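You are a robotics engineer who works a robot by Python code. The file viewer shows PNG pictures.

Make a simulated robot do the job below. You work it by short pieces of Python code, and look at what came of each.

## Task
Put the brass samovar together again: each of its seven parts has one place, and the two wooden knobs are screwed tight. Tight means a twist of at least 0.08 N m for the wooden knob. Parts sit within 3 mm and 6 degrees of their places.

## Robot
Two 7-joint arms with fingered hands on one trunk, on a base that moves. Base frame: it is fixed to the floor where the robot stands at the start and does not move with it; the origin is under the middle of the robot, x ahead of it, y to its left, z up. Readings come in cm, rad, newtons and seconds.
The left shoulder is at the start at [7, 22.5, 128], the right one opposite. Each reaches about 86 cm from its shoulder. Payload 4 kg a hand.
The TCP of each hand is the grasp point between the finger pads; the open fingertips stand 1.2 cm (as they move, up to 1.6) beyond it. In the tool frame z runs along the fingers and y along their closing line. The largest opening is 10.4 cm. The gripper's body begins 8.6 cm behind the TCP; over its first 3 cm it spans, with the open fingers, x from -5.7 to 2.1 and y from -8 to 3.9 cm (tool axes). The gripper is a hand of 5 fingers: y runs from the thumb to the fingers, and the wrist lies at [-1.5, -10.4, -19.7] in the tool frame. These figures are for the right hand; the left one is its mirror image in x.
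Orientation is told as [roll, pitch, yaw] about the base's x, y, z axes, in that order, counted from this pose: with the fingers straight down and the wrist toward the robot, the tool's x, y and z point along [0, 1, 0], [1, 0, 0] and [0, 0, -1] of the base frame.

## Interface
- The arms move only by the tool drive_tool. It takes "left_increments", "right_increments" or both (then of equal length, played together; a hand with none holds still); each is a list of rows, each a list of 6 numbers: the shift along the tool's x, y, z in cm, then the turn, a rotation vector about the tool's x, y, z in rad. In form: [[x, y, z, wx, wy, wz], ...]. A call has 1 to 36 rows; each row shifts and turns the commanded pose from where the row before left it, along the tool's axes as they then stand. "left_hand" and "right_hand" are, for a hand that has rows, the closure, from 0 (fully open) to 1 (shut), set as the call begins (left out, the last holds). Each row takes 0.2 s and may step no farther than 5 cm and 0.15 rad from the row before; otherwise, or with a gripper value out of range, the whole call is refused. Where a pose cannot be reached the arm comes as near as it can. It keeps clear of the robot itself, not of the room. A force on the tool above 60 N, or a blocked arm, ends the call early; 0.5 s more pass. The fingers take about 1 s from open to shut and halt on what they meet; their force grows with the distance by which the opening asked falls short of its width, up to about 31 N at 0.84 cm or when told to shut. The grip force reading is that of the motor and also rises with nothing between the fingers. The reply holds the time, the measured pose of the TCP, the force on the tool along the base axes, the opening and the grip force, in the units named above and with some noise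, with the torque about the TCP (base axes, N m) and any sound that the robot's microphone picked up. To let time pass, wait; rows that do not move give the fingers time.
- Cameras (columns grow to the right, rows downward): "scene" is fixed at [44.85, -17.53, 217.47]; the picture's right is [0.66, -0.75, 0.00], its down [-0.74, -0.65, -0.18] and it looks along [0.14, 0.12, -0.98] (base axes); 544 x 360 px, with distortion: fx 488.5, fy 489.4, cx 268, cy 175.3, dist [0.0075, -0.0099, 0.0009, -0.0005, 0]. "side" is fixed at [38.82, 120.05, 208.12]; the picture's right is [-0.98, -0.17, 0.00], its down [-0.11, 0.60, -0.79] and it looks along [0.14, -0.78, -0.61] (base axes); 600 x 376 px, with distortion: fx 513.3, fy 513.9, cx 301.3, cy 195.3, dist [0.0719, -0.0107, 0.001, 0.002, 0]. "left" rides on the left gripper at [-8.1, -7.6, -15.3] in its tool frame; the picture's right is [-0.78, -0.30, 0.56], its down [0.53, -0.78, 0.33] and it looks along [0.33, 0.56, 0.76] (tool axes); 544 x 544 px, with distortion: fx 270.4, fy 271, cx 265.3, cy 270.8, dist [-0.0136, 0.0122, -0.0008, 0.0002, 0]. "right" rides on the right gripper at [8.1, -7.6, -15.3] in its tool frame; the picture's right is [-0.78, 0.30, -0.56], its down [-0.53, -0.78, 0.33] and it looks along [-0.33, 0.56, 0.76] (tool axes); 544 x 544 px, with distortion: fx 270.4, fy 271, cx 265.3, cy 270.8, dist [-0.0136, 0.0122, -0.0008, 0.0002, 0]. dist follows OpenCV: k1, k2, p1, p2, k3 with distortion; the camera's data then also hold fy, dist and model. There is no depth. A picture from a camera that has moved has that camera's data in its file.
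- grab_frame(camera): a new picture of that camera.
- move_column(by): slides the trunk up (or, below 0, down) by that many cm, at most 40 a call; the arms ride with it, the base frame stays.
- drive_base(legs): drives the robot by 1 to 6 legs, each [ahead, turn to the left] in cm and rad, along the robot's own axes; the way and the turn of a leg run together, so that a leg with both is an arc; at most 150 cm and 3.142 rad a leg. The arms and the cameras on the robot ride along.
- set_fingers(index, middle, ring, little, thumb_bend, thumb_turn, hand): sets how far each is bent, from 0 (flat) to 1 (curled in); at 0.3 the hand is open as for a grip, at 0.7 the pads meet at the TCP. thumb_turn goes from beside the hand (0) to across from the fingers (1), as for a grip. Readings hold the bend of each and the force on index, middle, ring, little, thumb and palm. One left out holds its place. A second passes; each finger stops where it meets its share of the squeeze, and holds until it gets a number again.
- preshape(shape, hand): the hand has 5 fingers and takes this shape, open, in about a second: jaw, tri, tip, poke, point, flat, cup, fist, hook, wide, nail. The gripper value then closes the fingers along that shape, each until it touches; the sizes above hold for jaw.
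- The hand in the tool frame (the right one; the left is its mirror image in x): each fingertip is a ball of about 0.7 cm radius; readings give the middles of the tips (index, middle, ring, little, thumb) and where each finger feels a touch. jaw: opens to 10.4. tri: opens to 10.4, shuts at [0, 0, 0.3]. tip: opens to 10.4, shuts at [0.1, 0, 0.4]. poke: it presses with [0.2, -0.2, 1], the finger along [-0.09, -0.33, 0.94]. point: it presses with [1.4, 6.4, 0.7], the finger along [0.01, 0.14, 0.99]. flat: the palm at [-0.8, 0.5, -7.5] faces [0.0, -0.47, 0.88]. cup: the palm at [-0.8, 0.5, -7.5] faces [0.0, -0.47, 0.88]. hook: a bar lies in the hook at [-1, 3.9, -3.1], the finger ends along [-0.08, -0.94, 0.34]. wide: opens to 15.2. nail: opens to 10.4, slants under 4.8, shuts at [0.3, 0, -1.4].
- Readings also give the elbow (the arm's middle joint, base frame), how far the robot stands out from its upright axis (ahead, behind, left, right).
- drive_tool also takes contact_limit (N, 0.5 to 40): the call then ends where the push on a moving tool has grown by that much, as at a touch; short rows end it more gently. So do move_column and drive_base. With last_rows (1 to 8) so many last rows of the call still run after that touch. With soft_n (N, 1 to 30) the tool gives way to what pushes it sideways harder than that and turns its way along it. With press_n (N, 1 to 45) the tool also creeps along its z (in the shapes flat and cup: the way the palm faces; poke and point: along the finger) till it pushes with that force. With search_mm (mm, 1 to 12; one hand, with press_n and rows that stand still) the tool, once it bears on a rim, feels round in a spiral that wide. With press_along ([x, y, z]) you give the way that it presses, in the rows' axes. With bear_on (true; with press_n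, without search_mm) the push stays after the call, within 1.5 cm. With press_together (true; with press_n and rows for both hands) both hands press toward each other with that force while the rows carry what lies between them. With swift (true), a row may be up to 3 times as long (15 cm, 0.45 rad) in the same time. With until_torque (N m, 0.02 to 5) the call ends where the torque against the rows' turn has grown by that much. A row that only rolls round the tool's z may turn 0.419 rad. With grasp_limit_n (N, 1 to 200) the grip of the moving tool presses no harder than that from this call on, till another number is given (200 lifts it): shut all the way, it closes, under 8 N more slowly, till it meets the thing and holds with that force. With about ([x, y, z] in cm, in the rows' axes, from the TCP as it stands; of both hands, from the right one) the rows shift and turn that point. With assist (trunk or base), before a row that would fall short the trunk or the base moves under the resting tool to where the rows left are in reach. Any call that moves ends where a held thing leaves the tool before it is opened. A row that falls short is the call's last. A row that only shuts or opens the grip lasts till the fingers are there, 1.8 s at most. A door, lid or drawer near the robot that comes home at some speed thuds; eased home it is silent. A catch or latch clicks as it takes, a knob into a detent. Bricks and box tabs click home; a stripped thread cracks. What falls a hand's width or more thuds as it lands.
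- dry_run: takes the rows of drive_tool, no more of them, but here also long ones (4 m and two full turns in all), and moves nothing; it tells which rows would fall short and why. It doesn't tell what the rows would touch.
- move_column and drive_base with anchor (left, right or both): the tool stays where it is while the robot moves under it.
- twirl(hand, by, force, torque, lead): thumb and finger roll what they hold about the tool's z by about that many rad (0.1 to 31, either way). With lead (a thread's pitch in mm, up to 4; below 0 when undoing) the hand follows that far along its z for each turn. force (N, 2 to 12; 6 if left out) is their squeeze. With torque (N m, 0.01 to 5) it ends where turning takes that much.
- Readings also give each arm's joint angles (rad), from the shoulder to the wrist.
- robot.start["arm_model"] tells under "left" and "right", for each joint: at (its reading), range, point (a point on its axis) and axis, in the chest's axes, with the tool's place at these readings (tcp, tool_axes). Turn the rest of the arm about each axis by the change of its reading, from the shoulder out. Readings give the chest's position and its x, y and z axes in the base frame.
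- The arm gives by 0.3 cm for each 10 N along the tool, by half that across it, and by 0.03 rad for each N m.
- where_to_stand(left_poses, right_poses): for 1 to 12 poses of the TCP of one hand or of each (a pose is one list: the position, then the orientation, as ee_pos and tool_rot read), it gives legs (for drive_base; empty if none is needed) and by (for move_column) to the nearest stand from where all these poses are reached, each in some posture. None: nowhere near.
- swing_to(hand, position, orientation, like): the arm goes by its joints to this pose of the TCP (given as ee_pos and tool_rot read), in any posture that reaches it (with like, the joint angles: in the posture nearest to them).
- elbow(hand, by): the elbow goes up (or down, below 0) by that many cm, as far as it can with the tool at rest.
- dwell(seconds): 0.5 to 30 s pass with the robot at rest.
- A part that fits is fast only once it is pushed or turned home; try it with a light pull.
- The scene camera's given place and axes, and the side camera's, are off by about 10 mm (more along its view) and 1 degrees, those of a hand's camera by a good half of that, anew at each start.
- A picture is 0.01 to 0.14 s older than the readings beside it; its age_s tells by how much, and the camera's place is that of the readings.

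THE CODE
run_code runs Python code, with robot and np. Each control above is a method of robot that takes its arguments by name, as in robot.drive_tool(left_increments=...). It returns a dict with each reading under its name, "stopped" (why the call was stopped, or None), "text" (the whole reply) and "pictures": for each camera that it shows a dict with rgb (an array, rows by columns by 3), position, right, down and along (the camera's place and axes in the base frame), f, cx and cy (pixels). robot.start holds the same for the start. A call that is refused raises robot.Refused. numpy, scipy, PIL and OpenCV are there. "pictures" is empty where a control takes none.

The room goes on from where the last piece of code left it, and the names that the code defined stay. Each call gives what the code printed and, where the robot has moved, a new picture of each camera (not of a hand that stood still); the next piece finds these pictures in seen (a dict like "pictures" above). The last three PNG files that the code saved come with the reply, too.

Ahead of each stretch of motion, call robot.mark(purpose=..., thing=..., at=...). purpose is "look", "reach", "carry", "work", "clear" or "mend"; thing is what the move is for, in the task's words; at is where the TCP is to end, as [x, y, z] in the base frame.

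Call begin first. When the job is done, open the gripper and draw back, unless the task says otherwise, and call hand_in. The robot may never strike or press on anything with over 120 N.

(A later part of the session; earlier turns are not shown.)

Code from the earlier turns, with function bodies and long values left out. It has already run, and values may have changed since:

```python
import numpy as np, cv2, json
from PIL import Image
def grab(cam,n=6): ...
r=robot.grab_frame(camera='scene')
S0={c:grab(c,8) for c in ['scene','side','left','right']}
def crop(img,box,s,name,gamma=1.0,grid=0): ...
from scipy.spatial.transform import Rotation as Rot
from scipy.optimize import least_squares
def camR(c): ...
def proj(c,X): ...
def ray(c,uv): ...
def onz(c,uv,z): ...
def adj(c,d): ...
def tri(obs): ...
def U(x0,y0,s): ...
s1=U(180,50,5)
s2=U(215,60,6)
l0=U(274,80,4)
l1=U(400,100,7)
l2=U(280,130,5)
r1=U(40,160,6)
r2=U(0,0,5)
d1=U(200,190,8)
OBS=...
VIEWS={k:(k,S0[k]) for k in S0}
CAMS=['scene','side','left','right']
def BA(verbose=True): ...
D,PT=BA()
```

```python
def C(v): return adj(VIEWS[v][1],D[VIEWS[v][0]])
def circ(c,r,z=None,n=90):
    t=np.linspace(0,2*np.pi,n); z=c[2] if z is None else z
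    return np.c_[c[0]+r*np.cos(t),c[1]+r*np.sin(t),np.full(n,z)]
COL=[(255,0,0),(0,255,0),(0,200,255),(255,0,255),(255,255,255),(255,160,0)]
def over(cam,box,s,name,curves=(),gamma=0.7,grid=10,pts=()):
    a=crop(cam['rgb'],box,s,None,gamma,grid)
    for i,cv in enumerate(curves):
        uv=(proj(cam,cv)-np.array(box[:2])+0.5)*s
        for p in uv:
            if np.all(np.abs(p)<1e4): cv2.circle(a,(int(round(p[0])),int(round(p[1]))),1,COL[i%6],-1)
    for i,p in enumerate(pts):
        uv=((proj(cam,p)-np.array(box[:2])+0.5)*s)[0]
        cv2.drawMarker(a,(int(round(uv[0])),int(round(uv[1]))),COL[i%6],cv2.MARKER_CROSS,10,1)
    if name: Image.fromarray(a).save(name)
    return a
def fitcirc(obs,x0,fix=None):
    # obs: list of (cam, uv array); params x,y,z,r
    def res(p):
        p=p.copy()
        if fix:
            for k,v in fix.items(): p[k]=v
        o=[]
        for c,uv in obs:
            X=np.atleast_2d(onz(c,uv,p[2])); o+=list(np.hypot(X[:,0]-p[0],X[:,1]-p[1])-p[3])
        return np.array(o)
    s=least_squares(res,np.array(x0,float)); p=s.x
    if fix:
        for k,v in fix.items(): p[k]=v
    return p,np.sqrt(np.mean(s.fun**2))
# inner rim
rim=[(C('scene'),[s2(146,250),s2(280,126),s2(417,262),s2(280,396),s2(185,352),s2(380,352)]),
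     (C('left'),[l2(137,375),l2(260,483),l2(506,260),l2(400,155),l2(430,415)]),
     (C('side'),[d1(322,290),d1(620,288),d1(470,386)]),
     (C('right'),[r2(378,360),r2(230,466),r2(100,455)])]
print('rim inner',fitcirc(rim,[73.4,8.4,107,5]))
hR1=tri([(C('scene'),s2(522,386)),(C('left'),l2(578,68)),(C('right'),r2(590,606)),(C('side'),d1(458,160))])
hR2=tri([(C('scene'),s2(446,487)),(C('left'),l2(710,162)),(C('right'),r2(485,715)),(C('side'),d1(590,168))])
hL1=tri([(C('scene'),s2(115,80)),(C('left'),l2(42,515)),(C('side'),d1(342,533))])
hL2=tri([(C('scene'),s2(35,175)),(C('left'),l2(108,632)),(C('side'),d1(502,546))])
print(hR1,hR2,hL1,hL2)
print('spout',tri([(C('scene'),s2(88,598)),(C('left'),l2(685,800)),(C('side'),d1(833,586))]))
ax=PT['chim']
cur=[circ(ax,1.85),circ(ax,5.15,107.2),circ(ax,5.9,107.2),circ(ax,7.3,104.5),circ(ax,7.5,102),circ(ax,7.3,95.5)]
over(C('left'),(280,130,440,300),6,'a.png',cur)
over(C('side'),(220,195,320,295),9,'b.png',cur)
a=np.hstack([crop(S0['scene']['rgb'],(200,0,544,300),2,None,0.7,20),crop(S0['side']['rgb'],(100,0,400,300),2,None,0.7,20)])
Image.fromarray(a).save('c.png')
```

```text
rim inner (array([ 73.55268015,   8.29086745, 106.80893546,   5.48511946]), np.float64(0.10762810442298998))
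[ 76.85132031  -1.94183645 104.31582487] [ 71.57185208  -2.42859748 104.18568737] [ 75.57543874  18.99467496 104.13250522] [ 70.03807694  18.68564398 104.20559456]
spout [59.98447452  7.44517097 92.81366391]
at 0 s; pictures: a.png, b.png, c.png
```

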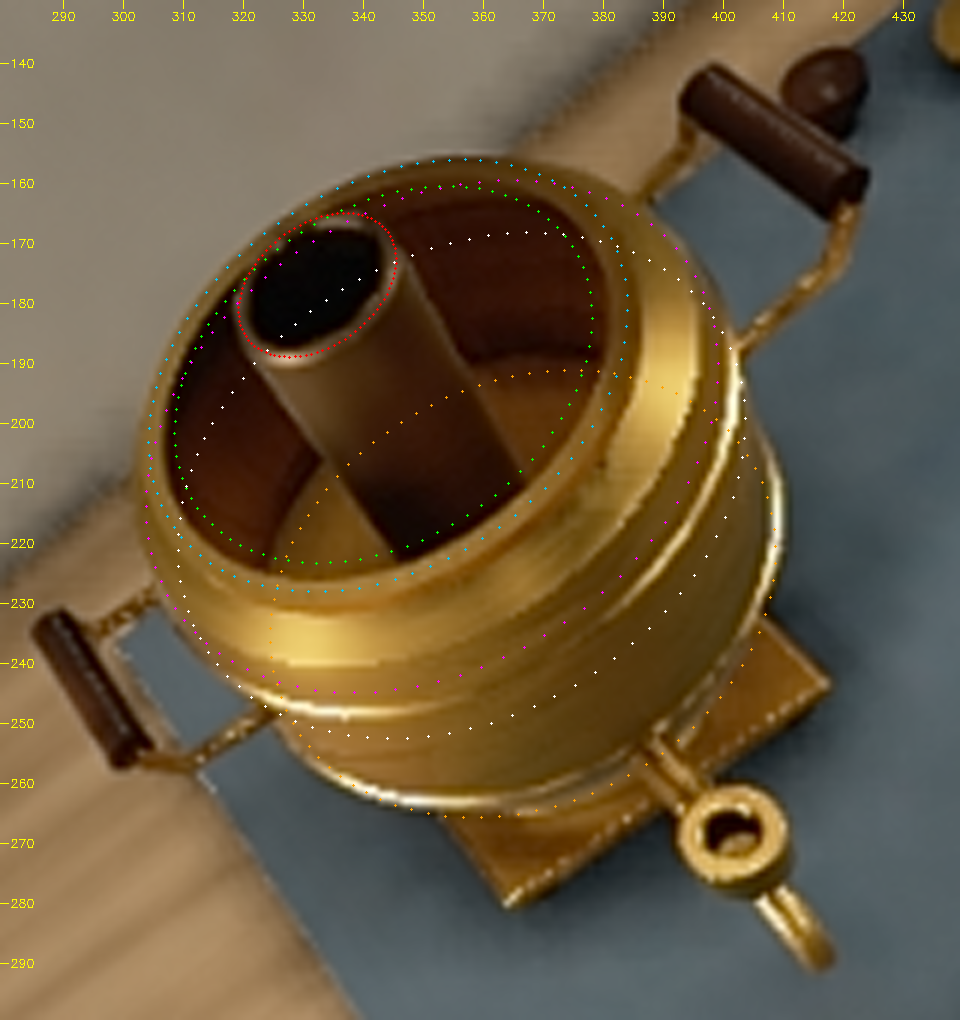

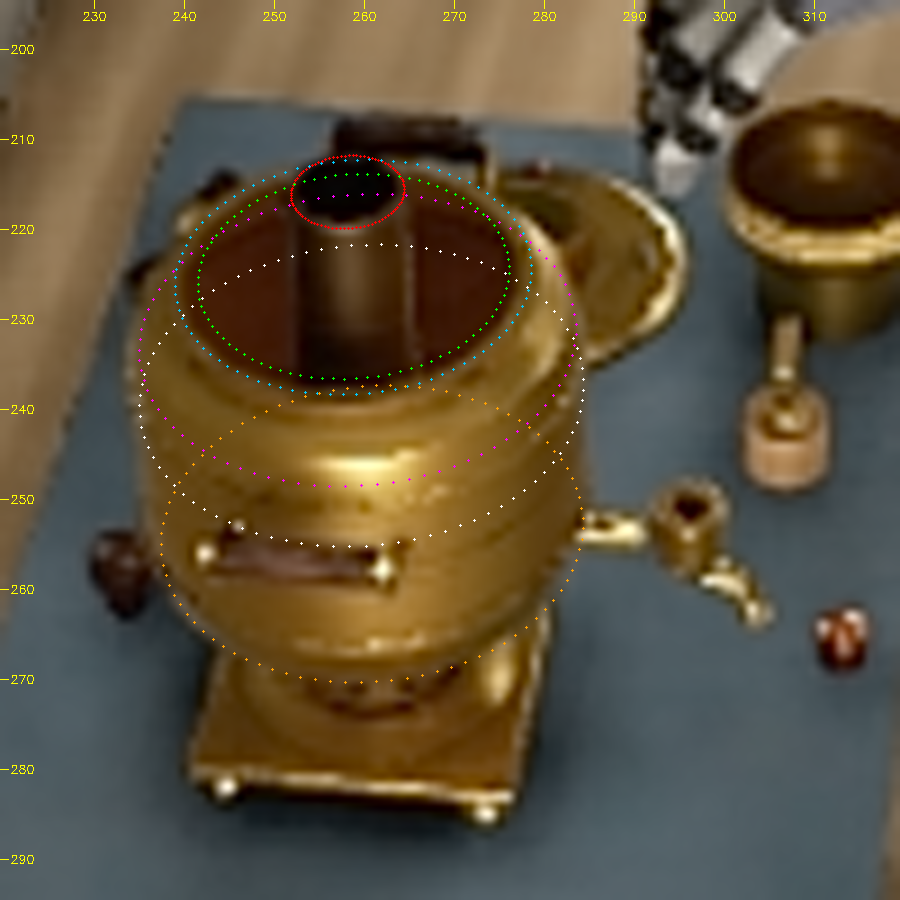

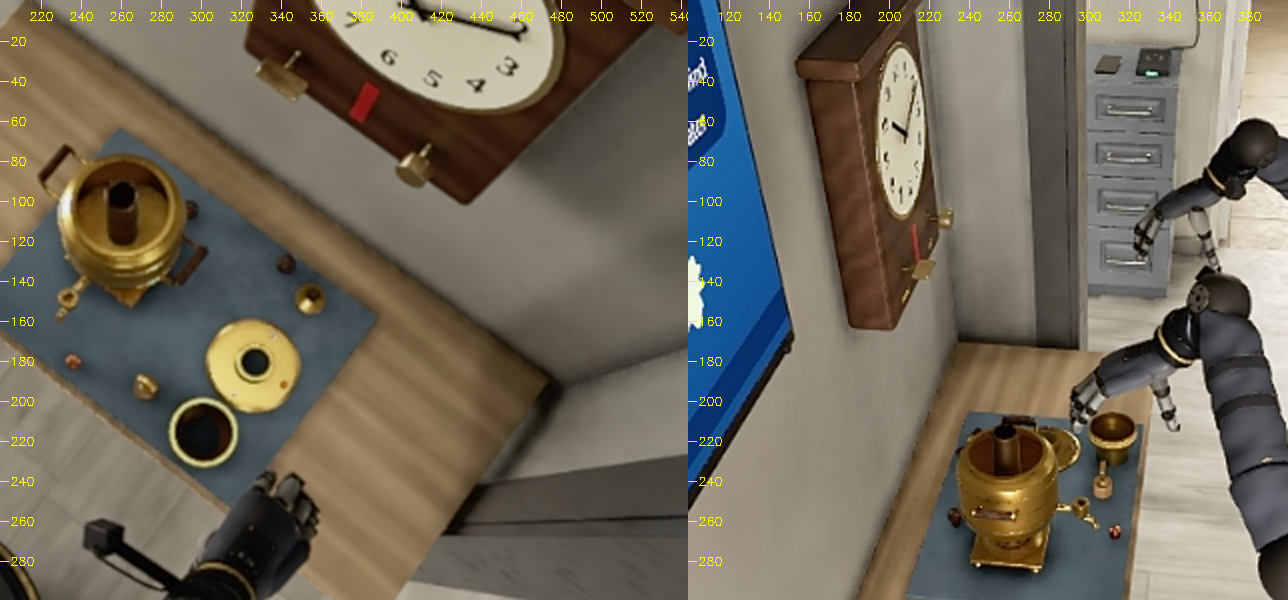

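```python
sc=C('scene'); sd=C('side')
us=U(200,0,2); ud=lambda X,Y:U(100,0,2)(X-688,Y)
print('clock key',tri([(sc,us(281,79)),(sd,ud(925,268))]))
print('clock knob',tri([(sc,us(413,170)),(sd,ud(948,218))]))
print('clock bottom left',tri([(sc,us(246,50)),(sd,ud(893,329))]))
print('table far right',onz(sc,us(550,383),86.3),onz(sd,ud(958,343),86.3))
print('table far edge',onz(sc,us(30,30),86.3),onz(sc,us(300,215),86.3))
print('table near right',onz(sc,(388,313),86.3),'near left',onz(C('left'),(287,422),86.3), onz(C('left'),(230,277),86.3))
print('door frame',onz(sc,us(450,530),86.3), onz(sd,ud(1088,352),86.3))
print('door frame floor',onz(sd,(340,150),0), onz(sd,(300,150),0))
Image.fromarray(cv2.resize(crop(S0['side']['rgb'],(0,0,600,376),1,None,0.7),None,fx=2,fy=2,interpolation=cv2.INTER_CUBIC)).save('a.png')
Image.fromarray(cv2.resize(crop(S0['scene']['rgb'],(0,0,544,360),1,None,0.7),None,fx=2,fy=2,interpolation=cv2.INTER_CUBIC)).save('b.png')
R0=np.array([[0,1,0],[1,0,0],[0,0,-1.]]).T
def RM(rpy): return Rot.from_euler('xyz',rpy).as_matrix()@R0
def RPY(R): return Rot.from_matrix(R@R0.T).as_euler('xyz')
poses=[[73.5,-15.2,89,0,0,0.78],[73.5,8.3,114,0,0,0.78],[86.9,-9.6,89,0,0,0.3],[85.7,-15.1,89.3,0,0,0],[57.6,3,87.5,0,0,0],[61.3,-16.1,92,0,0,0],[62.3,7.5,102,0,0,0],[78.3,8.8,110,0,0,1.2],[84,5.3,89,0,0,1.3],[73.5,8.3,120,0,0,0]]
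r=robot.where_to_stand(right_poses=poses); print(r)
```

```text
clock key [ 86.14783153  -0.41840837 132.22205384]
clock knob [ 87.3099348  -15.30171128 132.23002281]
clock bottom left [ 89.60048269   5.69722624 125.37079811]
table far right [ 98.82365475 -47.00206636  86.3       ] [ 98.68513585 -45.63962916  86.3       ]
table far edge [89.79505154 41.09569317 86.3       ] [94.44019977 -6.25831228 86.3       ]
table near right [ 58.18762513 -49.49529852  86.3       ] near left [51.09798156 40.96566405 86.3       ] [89.90043941 43.9278159  86.3       ]
door frame [ 74.24324329 -48.95672254  86.3       ] [ 71.69523241 -47.22736273  86.3       ]
door frame floor [  71.20913532 -202.68090636    0.        ] [ 100.53332639 -197.51935996    0.        ]
{'stopped': None, 'text': 'legs: [[0.0, 0.321], [23.72, 0.0], [0.0, -0.321]]\nby: 0.0', 'legs': [[0.0, 0.321], [23.72, 0.0], [0.0, -0.321]], 'by': 0.0, 'pictures': {}}
at 0 s; pictures: scene, side, a.png, b.png
```

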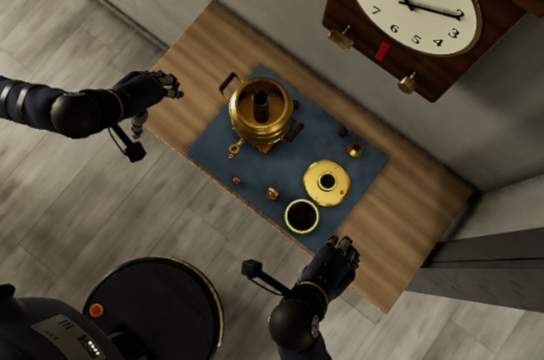

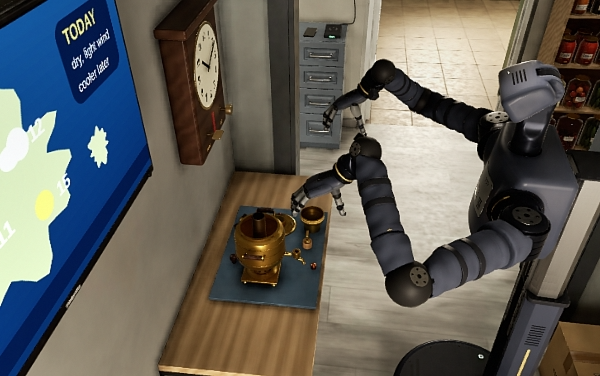

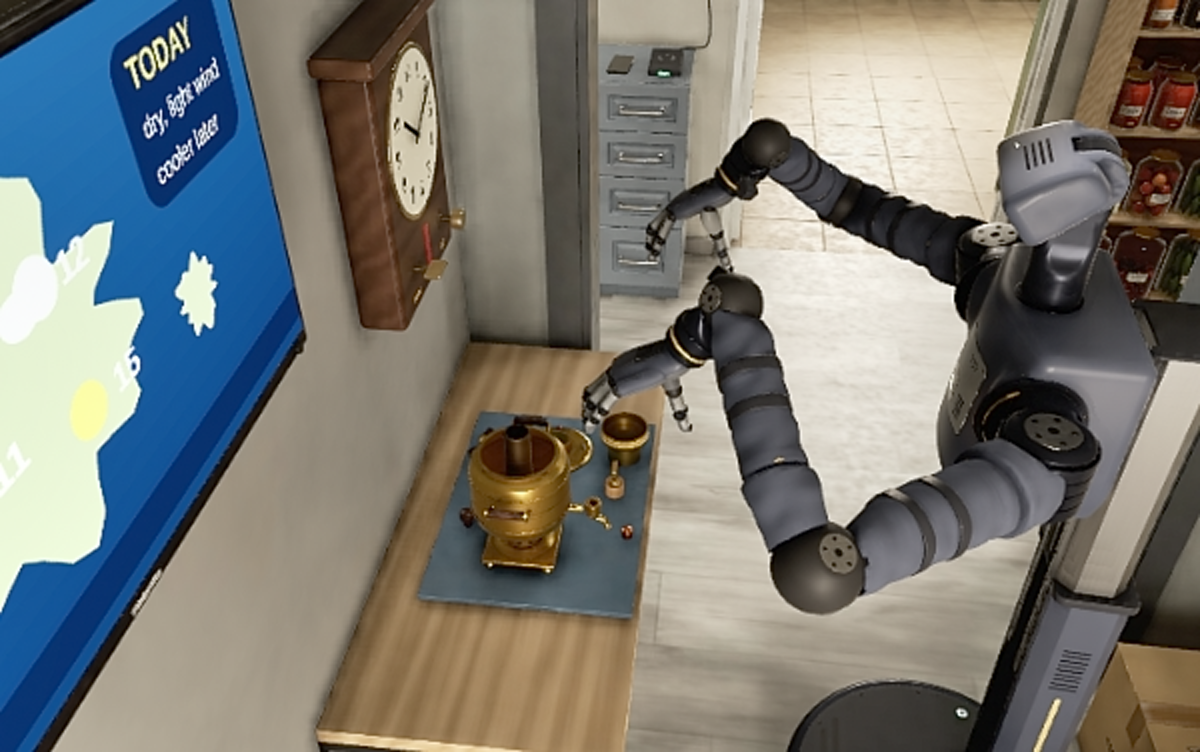

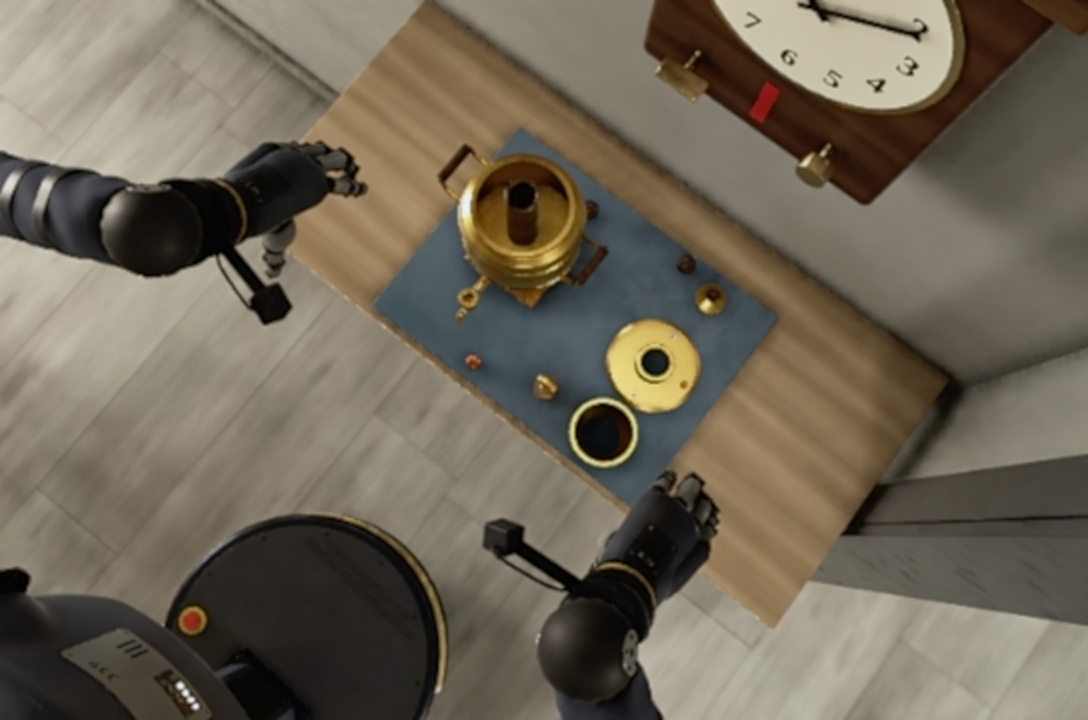

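```python
AM=robot.start['arm_model']
def fk(h,q):
    m=AM[h]; R=np.eye(3); t=np.zeros(3); pts=[];axs=[]
    for i in range(7):
        p=R@np.array(m['point'][i])+t; a=R@np.array(m['axis'][i]); a/=np.linalg.norm(a)
        pts.append(p); axs.append(a)
        Q=Rot.from_rotvec(a*(q[i]-m['at'][i])).as_matrix()
        R=Q@R; t=Q@(t-p)+p
    return R@np.array(m['tcp'])+t, R@np.array(m['tool_axes']).T, np.array(pts), np.array(axs)
def ik(h,p,R,q0,it=60):
    q=np.array(q0,float); rg=np.array(AM[h]['range']); mid=rg.mean(1); half=(rg[:,1]-rg[:,0])/2
    for k in range(it):
        pp,RR,pts,axs=fk(h,q)
        e=np.r_[(p-pp)/30,Rot.from_matrix(R@RR.T).as_rotvec()]
        J=np.r_[np.cross(axs,pp-pts).T/30,axs.T]
        Ji=J.T@np.linalg.inv(J@J.T+1e-3*np.eye(6))
        g=-((q-mid)/half)**5*0.3
        dq=Ji@e+(np.eye(7)-Ji@J)@g*(k<it-8)
        dq*=min(1,0.3/np.abs(dq).max()) if np.abs(dq).max()>0 else 1
        q=np.clip(q+dq,rg[:,0],rg[:,1])
    pp,RR,pts,axs=fk(h,q)
    return q,np.linalg.norm(p-pp),np.min(np.minimum(q-rg[:,0],rg[:,1]-q)),pts
def Rz(a): return Rot.from_rotvec([0,0,a]).as_matrix()
def TR(yaw,lean=0,pitch=0):
    # degrees; lean>0 moves the wrist toward tool -x ; pitch>0 moves the wrist toward tool -y
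    return RM([0,0,np.radians(yaw)])@Rot.from_rotvec([0,np.radians(lean),0]).as_matrix()@Rot.from_rotvec([-np.radians(pitch),0,0]).as_matrix()
print(TR(0,15)@np.array([0,0,-1.]),TR(0,0,15)@np.array([0,0,-1.]))
PO={'lid':([73.5,-15.2,89.2],TR(45)),'lid2':([73.5,8.3,115],TR(45)),'kA':([86.9,-9.6,89],TR(20)),'stF':([68.7,8,110],TR(-55)),'stF2':([68.7,8,110],TR(90)),'stB':([78.3,8.6,110],TR(75)),
'kB':([84,5.3,89],TR(75,18)),'vent':([57.6,3.1,87.5],TR(0)),'key':([61.6,-6.5,92.5],TR(9)),'key2':([62.3,7.5,104],TR(4)),'cap':([85.7,-15.1,89.3],TR(20)),'crown':([61.3,-16.1,92.5],TR(0)),'crown2':([73.5,8.3,121],TR(20))}
def evalbase(b,hd,zc):
    print('base',b,hd,zc)
    for n,(p,R) in PO.items():
        o=np.array([b[0],b[1],zc]); Q=Rz(hd)
        q,e,mg,pts=ik('right',Q.T@(np.array(p)-o),Q.T@R,AM['right']['at'])
        print('  ',n,np.round(q,2),'err %.2f marg %.2f'%(e,mg),'elbow',np.round(Q@pts[3]+o),'wrist rel',np.round(pts[5]))
evalbase((18,2.3),0.25,128)
evalbase((20,0),0.0,122)
```

```text
[ 0.         -0.25881905  0.96592583] [-0.25881905  0.          0.96592583]
base (18, 2.3) 0.25 128
   lid [ 1.3   1.23 -1.86  1.84 -2.04  0.45 -2.83] err 0.00 marg 0.18 elbow [ 50. -44. 124.] wrist rel [ 41. -37. -19.]
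   lid2 [ 1.78  0.7  -1.63  1.86 -1.8   1.09 -2.42] err 0.00 marg 0.59 elbow [ 60. -30. 134.] wrist rel [ 47. -15.   7.]
   kA [ 1.3   0.85 -1.76  1.42 -2.22  0.65 -2.28] err 0.00 marg 0.64 elbow [ 58. -35. 121.] wrist rel [ 54. -31. -19.]
   stF [ 2.04  0.13 -2.07  1.68 -1.46  1.68 -0.55] err 0.00 marg 0.33 elbow [ 60. -13. 142.] wrist rel [45.  2.  2.]
   stF2 [ 1.3   0.69 -1.15  1.8  -1.55  1.23 -3.  ] err 1.65 marg 0.00 elbow [ 60. -30. 122.] wrist rel [ 50. -17.   2.]
   stB [ 1.43  0.62 -1.3   1.5  -1.56  1.12 -3.  ] err 1.43 marg 0.00 elbow [ 62. -28. 125.] wrist rel [ 56. -19.   2.]
   kB [ 1.2   0.12 -0.89  0.13 -1.48  1.27 -3.  ] err 4.75 marg 0.00 elbow [ 61. -12. 117.] wrist rel [ 67. -27. -21.]
   vent [ 1.4   0.4  -2.21  2.19 -2.65  1.55 -0.79] err 0.00 marg 0.21 elbow [ 63. -21. 122.] wrist rel [ 28.  -8. -21.]
   key [ 1.03  1.02 -1.65  2.38 -2.81  1.41 -1.53] err 0.00 marg 0.05 elbow [ 53. -40. 118.] wrist rel [ 30. -20. -16.]
   key2 [ 1.83  0.42 -1.97  2.23 -2.16  1.48 -1.06] err 0.00 marg 0.29 elbow [ 62. -22. 135.] wrist rel [34. -6. -4.]
   cap [ 1.28  0.99 -1.74  1.48 -2.18  0.6  -2.38] err 0.00 marg 0.62 elbow [ 55. -39. 122.] wrist rel [ 51. -36. -19.]
   crown [ 0.51  1.32 -1.15  2.44 -2.86  1.29 -1.6 ] err 0.00 marg 0.00 elbow [ 44. -47. 120.] wrist rel [ 27. -27. -16.]
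   crown2 [ 1.98  0.59 -1.68  1.84 -1.81  1.34 -1.93] err 0.00 marg 0.67 elbow [ 60. -27. 139.] wrist rel [ 45. -10.  13.]
base (20, 0) 0.0 122
   lid [ 1.54  0.87 -1.94  1.83 -1.92  0.57 -2.79] err 0.00 marg 0.21 elbow [ 50. -47. 121.] wrist rel [ 47. -24. -13.]
   lid2 [ 1.87  0.28 -1.57  1.59 -1.63  1.1  -2.53] err 0.00 marg 0.47 elbow [ 58. -30. 132.] wrist rel [47. -0. 13.]
   kA [ 1.48  0.47 -1.84  1.32 -2.04  0.72 -2.35] err 0.00 marg 0.65 elbow [ 57. -36. 119.] wrist rel [ 58. -15. -13.]
   stF [ 2.12 -0.22 -1.94  1.37 -1.36  1.73 -0.76] err 0.00 marg 0.18 elbow [ 54. -13. 138.] wrist rel [41. 16.  8.]
   stF2 [ 1.42  0.24 -1.13  1.55 -1.53  1.36 -3.  ] err 1.74 marg 0.00 elbow [ 59. -29. 118.] wrist rel [50. -2.  8.]
   stB [ 1.53  0.16 -1.24  1.2  -1.54  1.24 -3.  ] err 1.70 marg 0.00 elbow [ 60. -26. 121.] wrist rel [57. -2.  8.]
   kB [ 1.32 -0.23 -1.    0.03 -1.47  1.29 -3.  ] err 4.39 marg 0.00 elbow [ 58. -13. 115.] wrist rel [ 67.  -7. -15.]
   vent [ 1.6   0.05 -2.12  2.12 -2.39  1.49 -0.85] err 0.00 marg 0.39 elbow [ 60. -23. 122.] wrist rel [ 27.   2. -15.]
   key [ 1.5   0.6  -1.88  2.32 -2.51  1.41 -1.42] err 0.00 marg 0.20 elbow [ 55. -40. 119.] wrist rel [ 32. -10. -10.]
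   key2 [ 1.98  0.08 -1.85  2.02 -1.93  1.38 -1.19] err 0.00 marg 0.48 elbow [ 57. -23. 135.] wrist rel [32.  5.  2.]
   cap [ 1.48  0.62 -1.83  1.42 -2.03  0.7  -2.42] err 0.00 marg 0.58 elbow [ 55. -40. 119.] wrist rel [ 56. -20. -13.]
   crown [ 1.31  0.95 -1.71  2.42 -2.59  1.44 -1.55] err 0.00 marg 0.09 elbow [ 47. -48. 116.] wrist rel [ 31. -18. -10.]
   crown2 [ 2.07  0.18 -1.62  1.53 -1.63  1.3  -2.08] err 0.00 marg 0.58 elbow [ 56. -26. 138.] wrist rel [44.  3. 19.]
at 0 s; pictures: none, as the robot has not moved
```

```python
AX=np.array([73.45,8.32]); SY=np.radians(4.2)
def seg(a,b,r0,r1,n=5): return [np.r_[np.array(a)+(np.array(b)-np.array(a))*t,r0+(r1-r0)*t] for t in np.linspace(0,1,n)]
def handsph(op=4.0,shape='tip',h='right'):
    y=op/2+0.7; S=[]
    def finger(x0,x1):
        return seg((x0,y,0.4),(x0*.6+x1*.4,y*.75+1.9,-1.8),.7,.8,3)+seg((x0*.6+x1*.4,y*.75+1.9,-1.8),(x0*.3+x1*.7,y*.45+3.3,-4),.8,.85,3)+seg((x0*.3+x1*.7,y*.45+3.3,-4),(x1,2.8,-7.8),.85,1.1,4)
    S+=finger(0.2,1.2)
    if shape!='tip': S+=finger(-1.1,-0.8)
    S+=seg((0,-y,.3),(0.2,-y*.7-1.9,-2.2),.7,.9,3)+seg((0.2,-y*.7-1.9,-2.2),(0.5,-y*.35-3.8,-5.5),.9,1.2,3)+seg((0.5,-y*.35-3.8,-5.5),(0,-4.5,-10),1.2,2,3)
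    for x in(-1.1,-2.9,-4.8): S+=seg((x,2.8,-7.8),(x,3.2,-3.5),1,.9,3)+seg((x,3.2,-3.5),(x,0.8,-2.0),.9,.8,3)+seg((x,0.8,-2.0),(x,-1,-3.5),.8,.7,2)
    for x in(0.6,-1.7,-4): S+=seg((x,1.8,-8.6),(x*.7-.45,-5,-13),1.8,2.2,5)
    S+=seg((-1.5,-6.3,-14.2),(-1.5,-10.4,-19.7),3.6,4.4,4)
    S+=seg((1.5,-7,-15.3),(8.1,-8,-16),.7,.7,5)+[np.array([8.4,-8.2,-16.1,2.3])]
    S=np.array(S)
    if h=='left': S[:,0]*=-1
    return S
def dseg(P,a,b):
    a=np.array(a,float);b=np.array(b,float);t=np.clip((P-a)@(b-a)/((b-a)@(b-a)),0,1); return np.linalg.norm(P-a-t[:,None]*(b-a),axis=1)
PROF=[(0,86.6),(5.5,86.6),(5.5,88.7),(4.5,89.5),(4.5,92),(7.3,95.3),(7.7,102.8),(7.5,104.7),(6.3,106.2),(6.4,107.4),(2.5,107.5),(2.5,109.1),(1.85,109.1),(1.85,110.8),(0,110.8)]
from matplotlib.path import Path as MPath
```

```text
Traceback (most recent call last):
  File "code8", line 21, in <module>
    from matplotlib.path import Path as MPath
ModuleNotFoundError: No module named 'matplotlib'
at 0 s; pictures: none, as the robot has not moved
```

```python
def dprof(P,prof,ax):
    r=np.hypot(P[:,0]-ax[0],P[:,1]-ax[1]); Q=np.c_[r,P[:,2],np.zeros(len(P))]
    d=np.min([dseg(Q,(*prof[i],0),(*prof[i+1],0)) for i in range(len(prof)-1)],0)
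    pr=np.array(prof); inside=(r<np.interp(P[:,2],pr[1:-1,1]+np.arange(len(pr)-2)*1e-4,pr[1:-1,0]))&(P[:,2]>pr[0,1])&(P[:,2]<pr[-1,1])
    return np.where(inside,-d,d)
def SW(x,y,z): return np.r_[AX+Rz(SY)[:2,:2]@np.array([x,y]),z]
EXTRA={}
def scene_d(P):
    o={'body':dprof(P,PROF,AX)}
    hs=[]
    for s in(1,-1):
        hs.append(dseg(P,SW(-2.8,s*10.55,104.2),SW(2.8,s*10.55,104.2))-0.75)
        for x in(-2.8,2.8):
            hs.append(dseg(P,SW(x,s*10.55,104.2),SW(x,s*10,102))-0.3); hs.append(dseg(P,SW(x,s*7,101),SW(x,s*10,102))-0.3)
    o['handle']=np.min(hs,0)
    o['tap']=np.min([dseg(P,SW(-11.2,0,96),SW(-11.2,0,96.9))-1.35,dseg(P,SW(-7,0,96),SW(-13,0,95))-0.5,dseg(P,SW(-13,0,95),SW(-13.6,0,92.8))-0.5],0)
    o['wall']=(95.0-0.07*(P[:,1]-5))-P[:,0]
    q=np.maximum(np.c_[89.5-P[:,0],P[:,1]-6,125-P[:,2]],0)
    o['clock']=np.min([np.linalg.norm(q,axis=1),np.linalg.norm(P-[86.5,-.4,132.2],axis=1)-2.5,np.linalg.norm(P-[87.3,-15.3,132.2],axis=1)-1.8],0)
    o['door']=np.linalg.norm(np.maximum(np.c_[70-P[:,0],P[:,1]+46],0),axis=1)
    o['table']=np.where(P[:,0]>50,P[:,2]-86.6,99)
    for k,f in EXTRA.items(): o[k]=f(P)
    return o
def clear(p,R,op=4.0,shape='tip',h='right'):
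    S=handsph(op,shape,h); P=S[:,:3]@R.T+np.array(p)
    return {k:round(float(np.min(v-S[:,3])),1) for k,v in scene_d(P).items()}
def reach(p,R,b=(22,2.5),hd=0.2,zc=124,h='right'):
    o=np.array([b[0],b[1],zc]); Q=Rz(hd)
    q,e,mg,pts=ik(h,Q.T@(np.array(p)-o),Q.T@R,AM[h]['at'])
    return np.round(q,2),round(e,2),round(mg,2),np.round(Q@pts[3]+o)
for yaw in(30,45,60,75):
    for lean in(10,20,30):
        for pitch in(0,):
            R=TR(yaw,lean,pitch); c=clear([84,5.3,89],R)
            print(yaw,lean,pitch,{k:c[k] for k in('body','handle','wall','table')},reach([84,5.3,89],R)[:3])
```

```text
30 10 0 {'body': -3.5, 'handle': -2.1, 'wall': 4.8, 'table': 1.3} (array([ 1.36,  0.63, -1.75,  1.53, -2.13,  0.67, -2.23]), np.float64(0.0), np.float64(0.74))
30 20 0 {'body': -2.7, 'handle': -0.0, 'wall': 4.3, 'table': 1.4} (array([ 1.32,  0.67, -1.72,  1.48, -1.88,  0.54, -2.41]), np.float64(0.0), np.float64(0.59))
30 30 0 {'body': -0.0, 'handle': 0.8, 'wall': 3.9, 'table': 0.9} (array([ 1.13,  0.69, -1.46,  1.4 , -1.63,  0.56, -2.72]), np.float64(0.0), np.float64(0.28))
45 10 0 {'body': -3.4, 'handle': 0.1, 'wall': 3.9, 'table': 1.3} (array([ 1.37,  0.62, -1.76,  1.43, -1.73,  0.59, -2.8 ]), np.float64(0.0), np.float64(0.2))
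45 20 0 {'body': -0.9, 'handle': 1.2, 'wall': 3.1, 'table': 1.4} (array([ 1.14,  0.62, -1.39,  1.32, -1.58,  0.74, -3.  ]), np.float64(0.28), np.float64(0.0))
45 30 0 {'body': 1.8, 'handle': 0.5, 'wall': 2.6, 'table': 0.9} (array([ 0.93,  0.54, -1.01,  1.19, -1.55,  0.94, -3.  ]), np.float64(0.96), np.float64(0.0))
60 10 0 {'body': -1.2, 'handle': 0.7, 'wall': 3.4, 'table': 1.3} (array([ 1.16,  0.57, -1.38,  1.28, -1.57,  0.83, -3.  ]), np.float64(1.44), np.float64(0.0))
60 20 0 {'body': 1.0, 'handle': 0.2, 'wall': 2.4, 'table': 1.4} (array([ 1.01,  0.48, -1.05,  1.1 , -1.55,  1.06, -3.  ]), np.float64(2.03), np.float64(0.0))
60 30 0 {'body': 3.4, 'handle': 1.6, 'wall': 1.7, 'table': 0.9} (array([ 0.97,  0.37, -0.84,  0.88, -1.54,  1.23, -3.  ]), np.float64(2.47), np.float64(0.0))
75 10 0 {'body': 0.7, 'handle': -0.8, 'wall': 3.3, 'table': 1.3} (array([ 1.07,  0.43, -1.09,  1.05, -1.56,  1.12, -3.  ]), np.float64(3.11), np.float64(0.0))
75 20 0 {'body': 2.8, 'handle': 0.7, 'wall': 2.2, 'table': 1.4} (array([ 1.07,  0.3 , -0.93,  0.76, -1.54,  1.3 , -3.  ]), np.float64(3.57), np.float64(0.0))
75 30 0 {'body': 4.7, 'handle': 3.3, 'wall': -0.6, 'table': 0.9} (array([ 1.21,  0.09, -0.86,  0.17, -1.47,  1.45, -3.  ]), np.float64(4.29), np.float64(0.0))
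at 0 s; pictures: none, as the robot has not moved
```

```python
QALT=np.array([1.35,0.8,-1.7,1.7,1.2,-0.8,0.6])
def reach(p,R,b=(22,2.5),hd=0.2,zc=124,h='right',q0=QALT):
    o=np.array([b[0],b[1],zc]); Q=Rz(hd)
    q,e,mg,pts=ik(h,Q.T@(np.array(p)-o),Q.T@R,q0)
    return np.round(q,2).tolist(),round(float(e),2),round(float(mg),2),np.round(Q@pts[3]+o).tolist()
res=[]
for yaw in range(55,126,5):
    for lean in range(0,26,5):
        for pitch in(-15,-10,-5,0,5,10,15):
            R=TR(yaw,lean,pitch); c=clear([84,5.3,89],R)
            tilt=np.degrees(np.arccos(-R[2,2]))
            res.append((tilt,min(c['body'],c['handle'],c['wall']),yaw,lean,pitch,c))
for lim in(0.1,5.1,7.5,10.1,15.1,20.1,25.1):
    rr=sorted([r for r in res if r[0]<=lim],key=lambda r:-r[1])[:3]
    for r in rr: print(lim,r[1:5],{k:r[5][k] for k in('body','handle','wall')},reach([84,5.3,89],TR(*r[2:5]))[:3])
print()
for n,(p,R) in PO.items(): print(n,reach(p,R),clear(p,R,shape='tip'))
```

```text
0.1 (0.1, 105, 0, 0) {'body': 0.2, 'handle': 0.1, 'wall': 3.1} ([1.1, 0.37, -1.09, 0.96, 1.65, -1.3, -1.24], 0.0, 0.71)
0.1 (0.0, 110, 0, 0) {'body': 0.0, 'handle': 0.8, 'wall': 2.3} ([1.12, 0.34, -1.1, 0.89, 1.68, -1.35, -1.34], 0.0, 0.65)
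0.1 (-0.2, 115, 0, 0) {'body': -0.2, 'handle': 1.7, 'wall': 1.4} ([1.14, 0.31, -1.11, 0.82, 1.7, -1.41, -1.45], 0.0, 0.6)
5.1 (0.7, 105, 5, 0) {'body': 0.8, 'handle': 0.7, 'wall': 1.4} ([1.13, 0.31, -1.09, 0.82, 1.69, -1.38, -1.26], 0.0, 0.63)
5.1 (0.6, 100, 0, 5) {'body': 0.6, 'handle': 0.6, 'wall': 3.8} ([1.03, 0.41, -1.01, 1.02, 1.66, -1.25, -1.2], 0.0, 0.76)
5.1 (0.6, 110, 5, 0) {'body': 0.6, 'handle': 1.5, 'wall': 0.6} ([1.16, 0.27, -1.1, 0.74, 1.7, -1.43, -1.37], 0.0, 0.57)
7.5 (1.0, 105, 5, 5) {'body': 1.0, 'handle': 1.6, 'wall': 1.2} ([1.09, 0.32, -1.01, 0.8, 1.71, -1.39, -1.32], 0.0, 0.62)
7.5 (0.8, 100, 5, 5) {'body': 1.2, 'handle': 0.8, 'wall': 2.2} ([1.06, 0.36, -1.0, 0.89, 1.69, -1.32, -1.21], 0.0, 0.68)
7.5 (0.7, 105, 5, 0) {'body': 0.8, 'handle': 0.7, 'wall': 1.4} ([1.13, 0.31, -1.09, 0.82, 1.69, -1.38, -1.26], 0.0, 0.63)
10.1 (1.0, 105, 5, 5) {'body': 1.0, 'handle': 1.6, 'wall': 1.2} ([1.09, 0.32, -1.01, 0.8, 1.71, -1.39, -1.32], 0.0, 0.62)
10.1 (0.9, 95, 0, 10) {'body': 0.9, 'handle': 1.2, 'wall': 4.8} ([0.96, 0.44, -0.92, 1.08, 1.66, -1.18, -1.16], 0.0, 0.82)
10.1 (0.8, 100, 0, 10) {'body': 0.8, 'handle': 1.9, 'wall': 3.7} ([0.98, 0.41, -0.92, 0.99, 1.69, -1.26, -1.27], 0.0, 0.75)
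15.1 (1.6, 95, 10, 10) {'body': 2.1, 'handle': 1.6, 'wall': 1.8} ([1.02, 0.35, -0.9, 0.84, 1.72, -1.34, -1.17], 0.0, 0.67)
15.1 (1.4, 100, 5, 10) {'body': 1.4, 'handle': 2.0, 'wall': 2.1} ([1.02, 0.36, -0.92, 0.87, 1.72, -1.33, -1.27], 0.0, 0.67)
15.1 (1.2, 85, 0, 15) {'body': 1.2, 'handle': 1.2, 'wall': 5.0} ([0.86, 0.51, -0.87, 1.22, 1.64, -1.02, -1.02], 0.0, 0.91)
20.1 (2.0, 95, 10, 15) {'body': 2.2, 'handle': 2.6, 'wall': 2.0} ([0.97, 0.35, -0.82, 0.84, 1.73, -1.34, -1.22], 0.0, 0.67)
20.1 (1.9, 90, 10, 15) {'body': 2.4, 'handle': 1.9, 'wall': 3.3} ([0.93, 0.39, -0.8, 0.94, 1.71, -1.26, -1.12], 0.0, 0.75)
20.1 (1.8, 90, 5, 15) {'body': 1.8, 'handle': 1.8, 'wall': 4.4} ([0.9, 0.43, -0.82, 1.05, 1.69, -1.19, -1.12], 0.0, 0.82)
25.1 (2.0, 85, 20, 15) {'body': 3.7, 'handle': 2.1, 'wall': 2.0} ([0.95, 0.34, -0.76, 0.82, 1.73, -1.32, -1.02], 0.0, 0.69)
25.1 (2.0, 90, 15, 15) {'body': 2.9, 'handle': 2.3, 'wall': 2.0} ([0.96, 0.34, -0.79, 0.82, 1.73, -1.33, -1.12], 0.0, 0.68)
25.1 (2.0, 95, 10, 15) {'body': 2.2, 'handle': 2.6, 'wall': 2.0} ([0.97, 0.35, -0.82, 0.84, 1.73, -1.34, -1.22], 0.0, 0.67)

lid ([0.86, 1.28, -1.26, 2.02, 1.08, -0.69, 0.25], 0.0, 0.49, [48.0, -47.0, 117.0]) {'body': 11.9, 'handle': 10.4, 'tap': 20.1, 'wall': 16.4, 'clock': 23.1, 'door': 18.2, 'table': 1.5}
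lid2 ([1.73, 0.64, -1.43, 1.93, 1.35, -1.27, 0.76], 0.0, 0.59, [64.0, -30.0, 129.0]) {'body': 3.2, 'handle': 12.1, 'tap': 18.1, 'wall': 14.8, 'clock': 9.6, 'door': 41.6, 'table': 27.3}
kA ([1.02, 0.87, -1.26, 1.62, 0.81, -0.94, 0.72], 0.0, 0.89, [57.0, -38.0, 113.0]) {'body': 3.4, 'handle': -0.4, 'tap': 15.4, 'wall': 3.8, 'clock': 15.8, 'door': 27.0, 'table': 1.3}
stF ([2.18, 0.06, -2.04, 1.74, 1.83, -1.67, 2.61], 0.0, 0.33, [60.0, -13.0, 142.0]) {'body': 0.8, 'handle': 8.5, 'tap': 11.9, 'wall': 20.8, 'clock': 18.1, 'door': 47.8, 'table': 22.3}
stF2 ([1.46, 0.68, -1.25, 1.9, 1.67, -1.2, -0.17], 0.0, 0.61, [63.0, -32.0, 122.0]) {'body': 0.4, 'handle': 8.2, 'tap': 12.4, 'wall': 20.1, 'clock': 9.7, 'door': 39.2, 'table': 22.3}
stB ([1.47, 0.6, -1.26, 1.62, 1.57, -1.19, -0.11], 0.0, 0.82, [64.0, -29.0, 122.0]) {'body': 1.5, 'handle': 8.3, 'tap': 16.5, 'wall': 10.0, 'clock': 3.0, 'door': 39.8, 'table': 22.3}
kB ([1.05, 0.39, -1.01, 0.94, 1.64, -1.23, -0.7], 0.0, 0.77, [62.0, -23.0, 109.0]) {'body': 2.3, 'handle': 0.3, 'tap': 16.4, 'wall': 2.5, 'clock': 13.4, 'door': 34.9, 'table': 1.4}
vent ([0.9, 0.49, -1.66, 2.32, 0.24, -1.92, 1.87], 0.0, 0.09, [59.0, -27.0, 105.0]) {'body': 5.0, 'handle': 10.7, 'tap': 1.3, 'wall': 32.1, 'clock': 39.7, 'door': 44.3, 'table': -0.2}
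key ([0.92, 0.97, -1.46, 2.51, 0.37, -1.6, 1.54], 0.45, 0.0, [54.0, -41.0, 112.0]) {'body': 7.0, 'handle': 6.6, 'tap': 10.4, 'wall': 28.9, 'clock': 33.1, 'door': 34.5, 'table': 4.8}
key2 ([1.87, 0.35, -1.84, 2.3, 1.11, -1.58, 2.11], 0.0, 0.22, [65.0, -21.0, 133.0]) {'body': -0.4, 'handle': 6.8, 'tap': 5.2, 'wall': 27.1, 'clock': 25.5, 'door': 48.1, 'table': 16.3}
cap ([0.99, 1.02, -1.25, 1.68, 0.88, -0.87, 0.65], 0.0, 0.83, [55.0, -42.0, 114.0]) {'body': 8.6, 'handle': 4.9, 'tap': 19.1, 'wall': 5.4, 'clock': 16.3, 'door': 21.5, 'table': 1.6}
crown ([0.7, 1.34, -1.28, 2.51, 0.34, -1.41, 1.56], 3.67, 0.0, [46.0, -48.0, 117.0]) {'body': 16.3, 'handle': 13.2, 'tap': 17.6, 'wall': 29.7, 'clock': 33.8, 'door': 24.8, 'table': 4.8}
crown2 ([2.02, 0.53, -1.57, 1.87, 1.41, -1.44, 1.23], 0.0, 0.57, [62.0, -27.0, 137.0]) {'body': 9.1, 'handle': 17.6, 'tap': 23.3, 'wall': 16.0, 'clock': 7.2, 'door': 45.3, 'table': 33.3}
at 0 s; pictures: none, as the robot has not moved
```

```python
st=robot.start
def tool(r,h): return np.array(r[h+'_ee_pos']),RM(r[h+'_tool_rot'])
pL,RL=tool(st,'left'); pR,RR_=tool(st,'right')
tipsL=np.array(st['left_fingertips'])@RL.T+pL; tipsR=np.array(st['right_fingertips'])@RR_.T+pR
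over(C('left'),(140,190,340,440),5,'a.png',pts=list(tipsL),gamma=0.45)
over(C('side'),(280,50,400,225),6,'b.png',pts=list(tipsL)+list(tipsR),gamma=0.6)
over(C('right'),(200,190,420,450),4,'c.png',pts=list(tipsR),gamma=0.55);
```

```text
at 0 s; pictures: a.png, b.png, c.png
```

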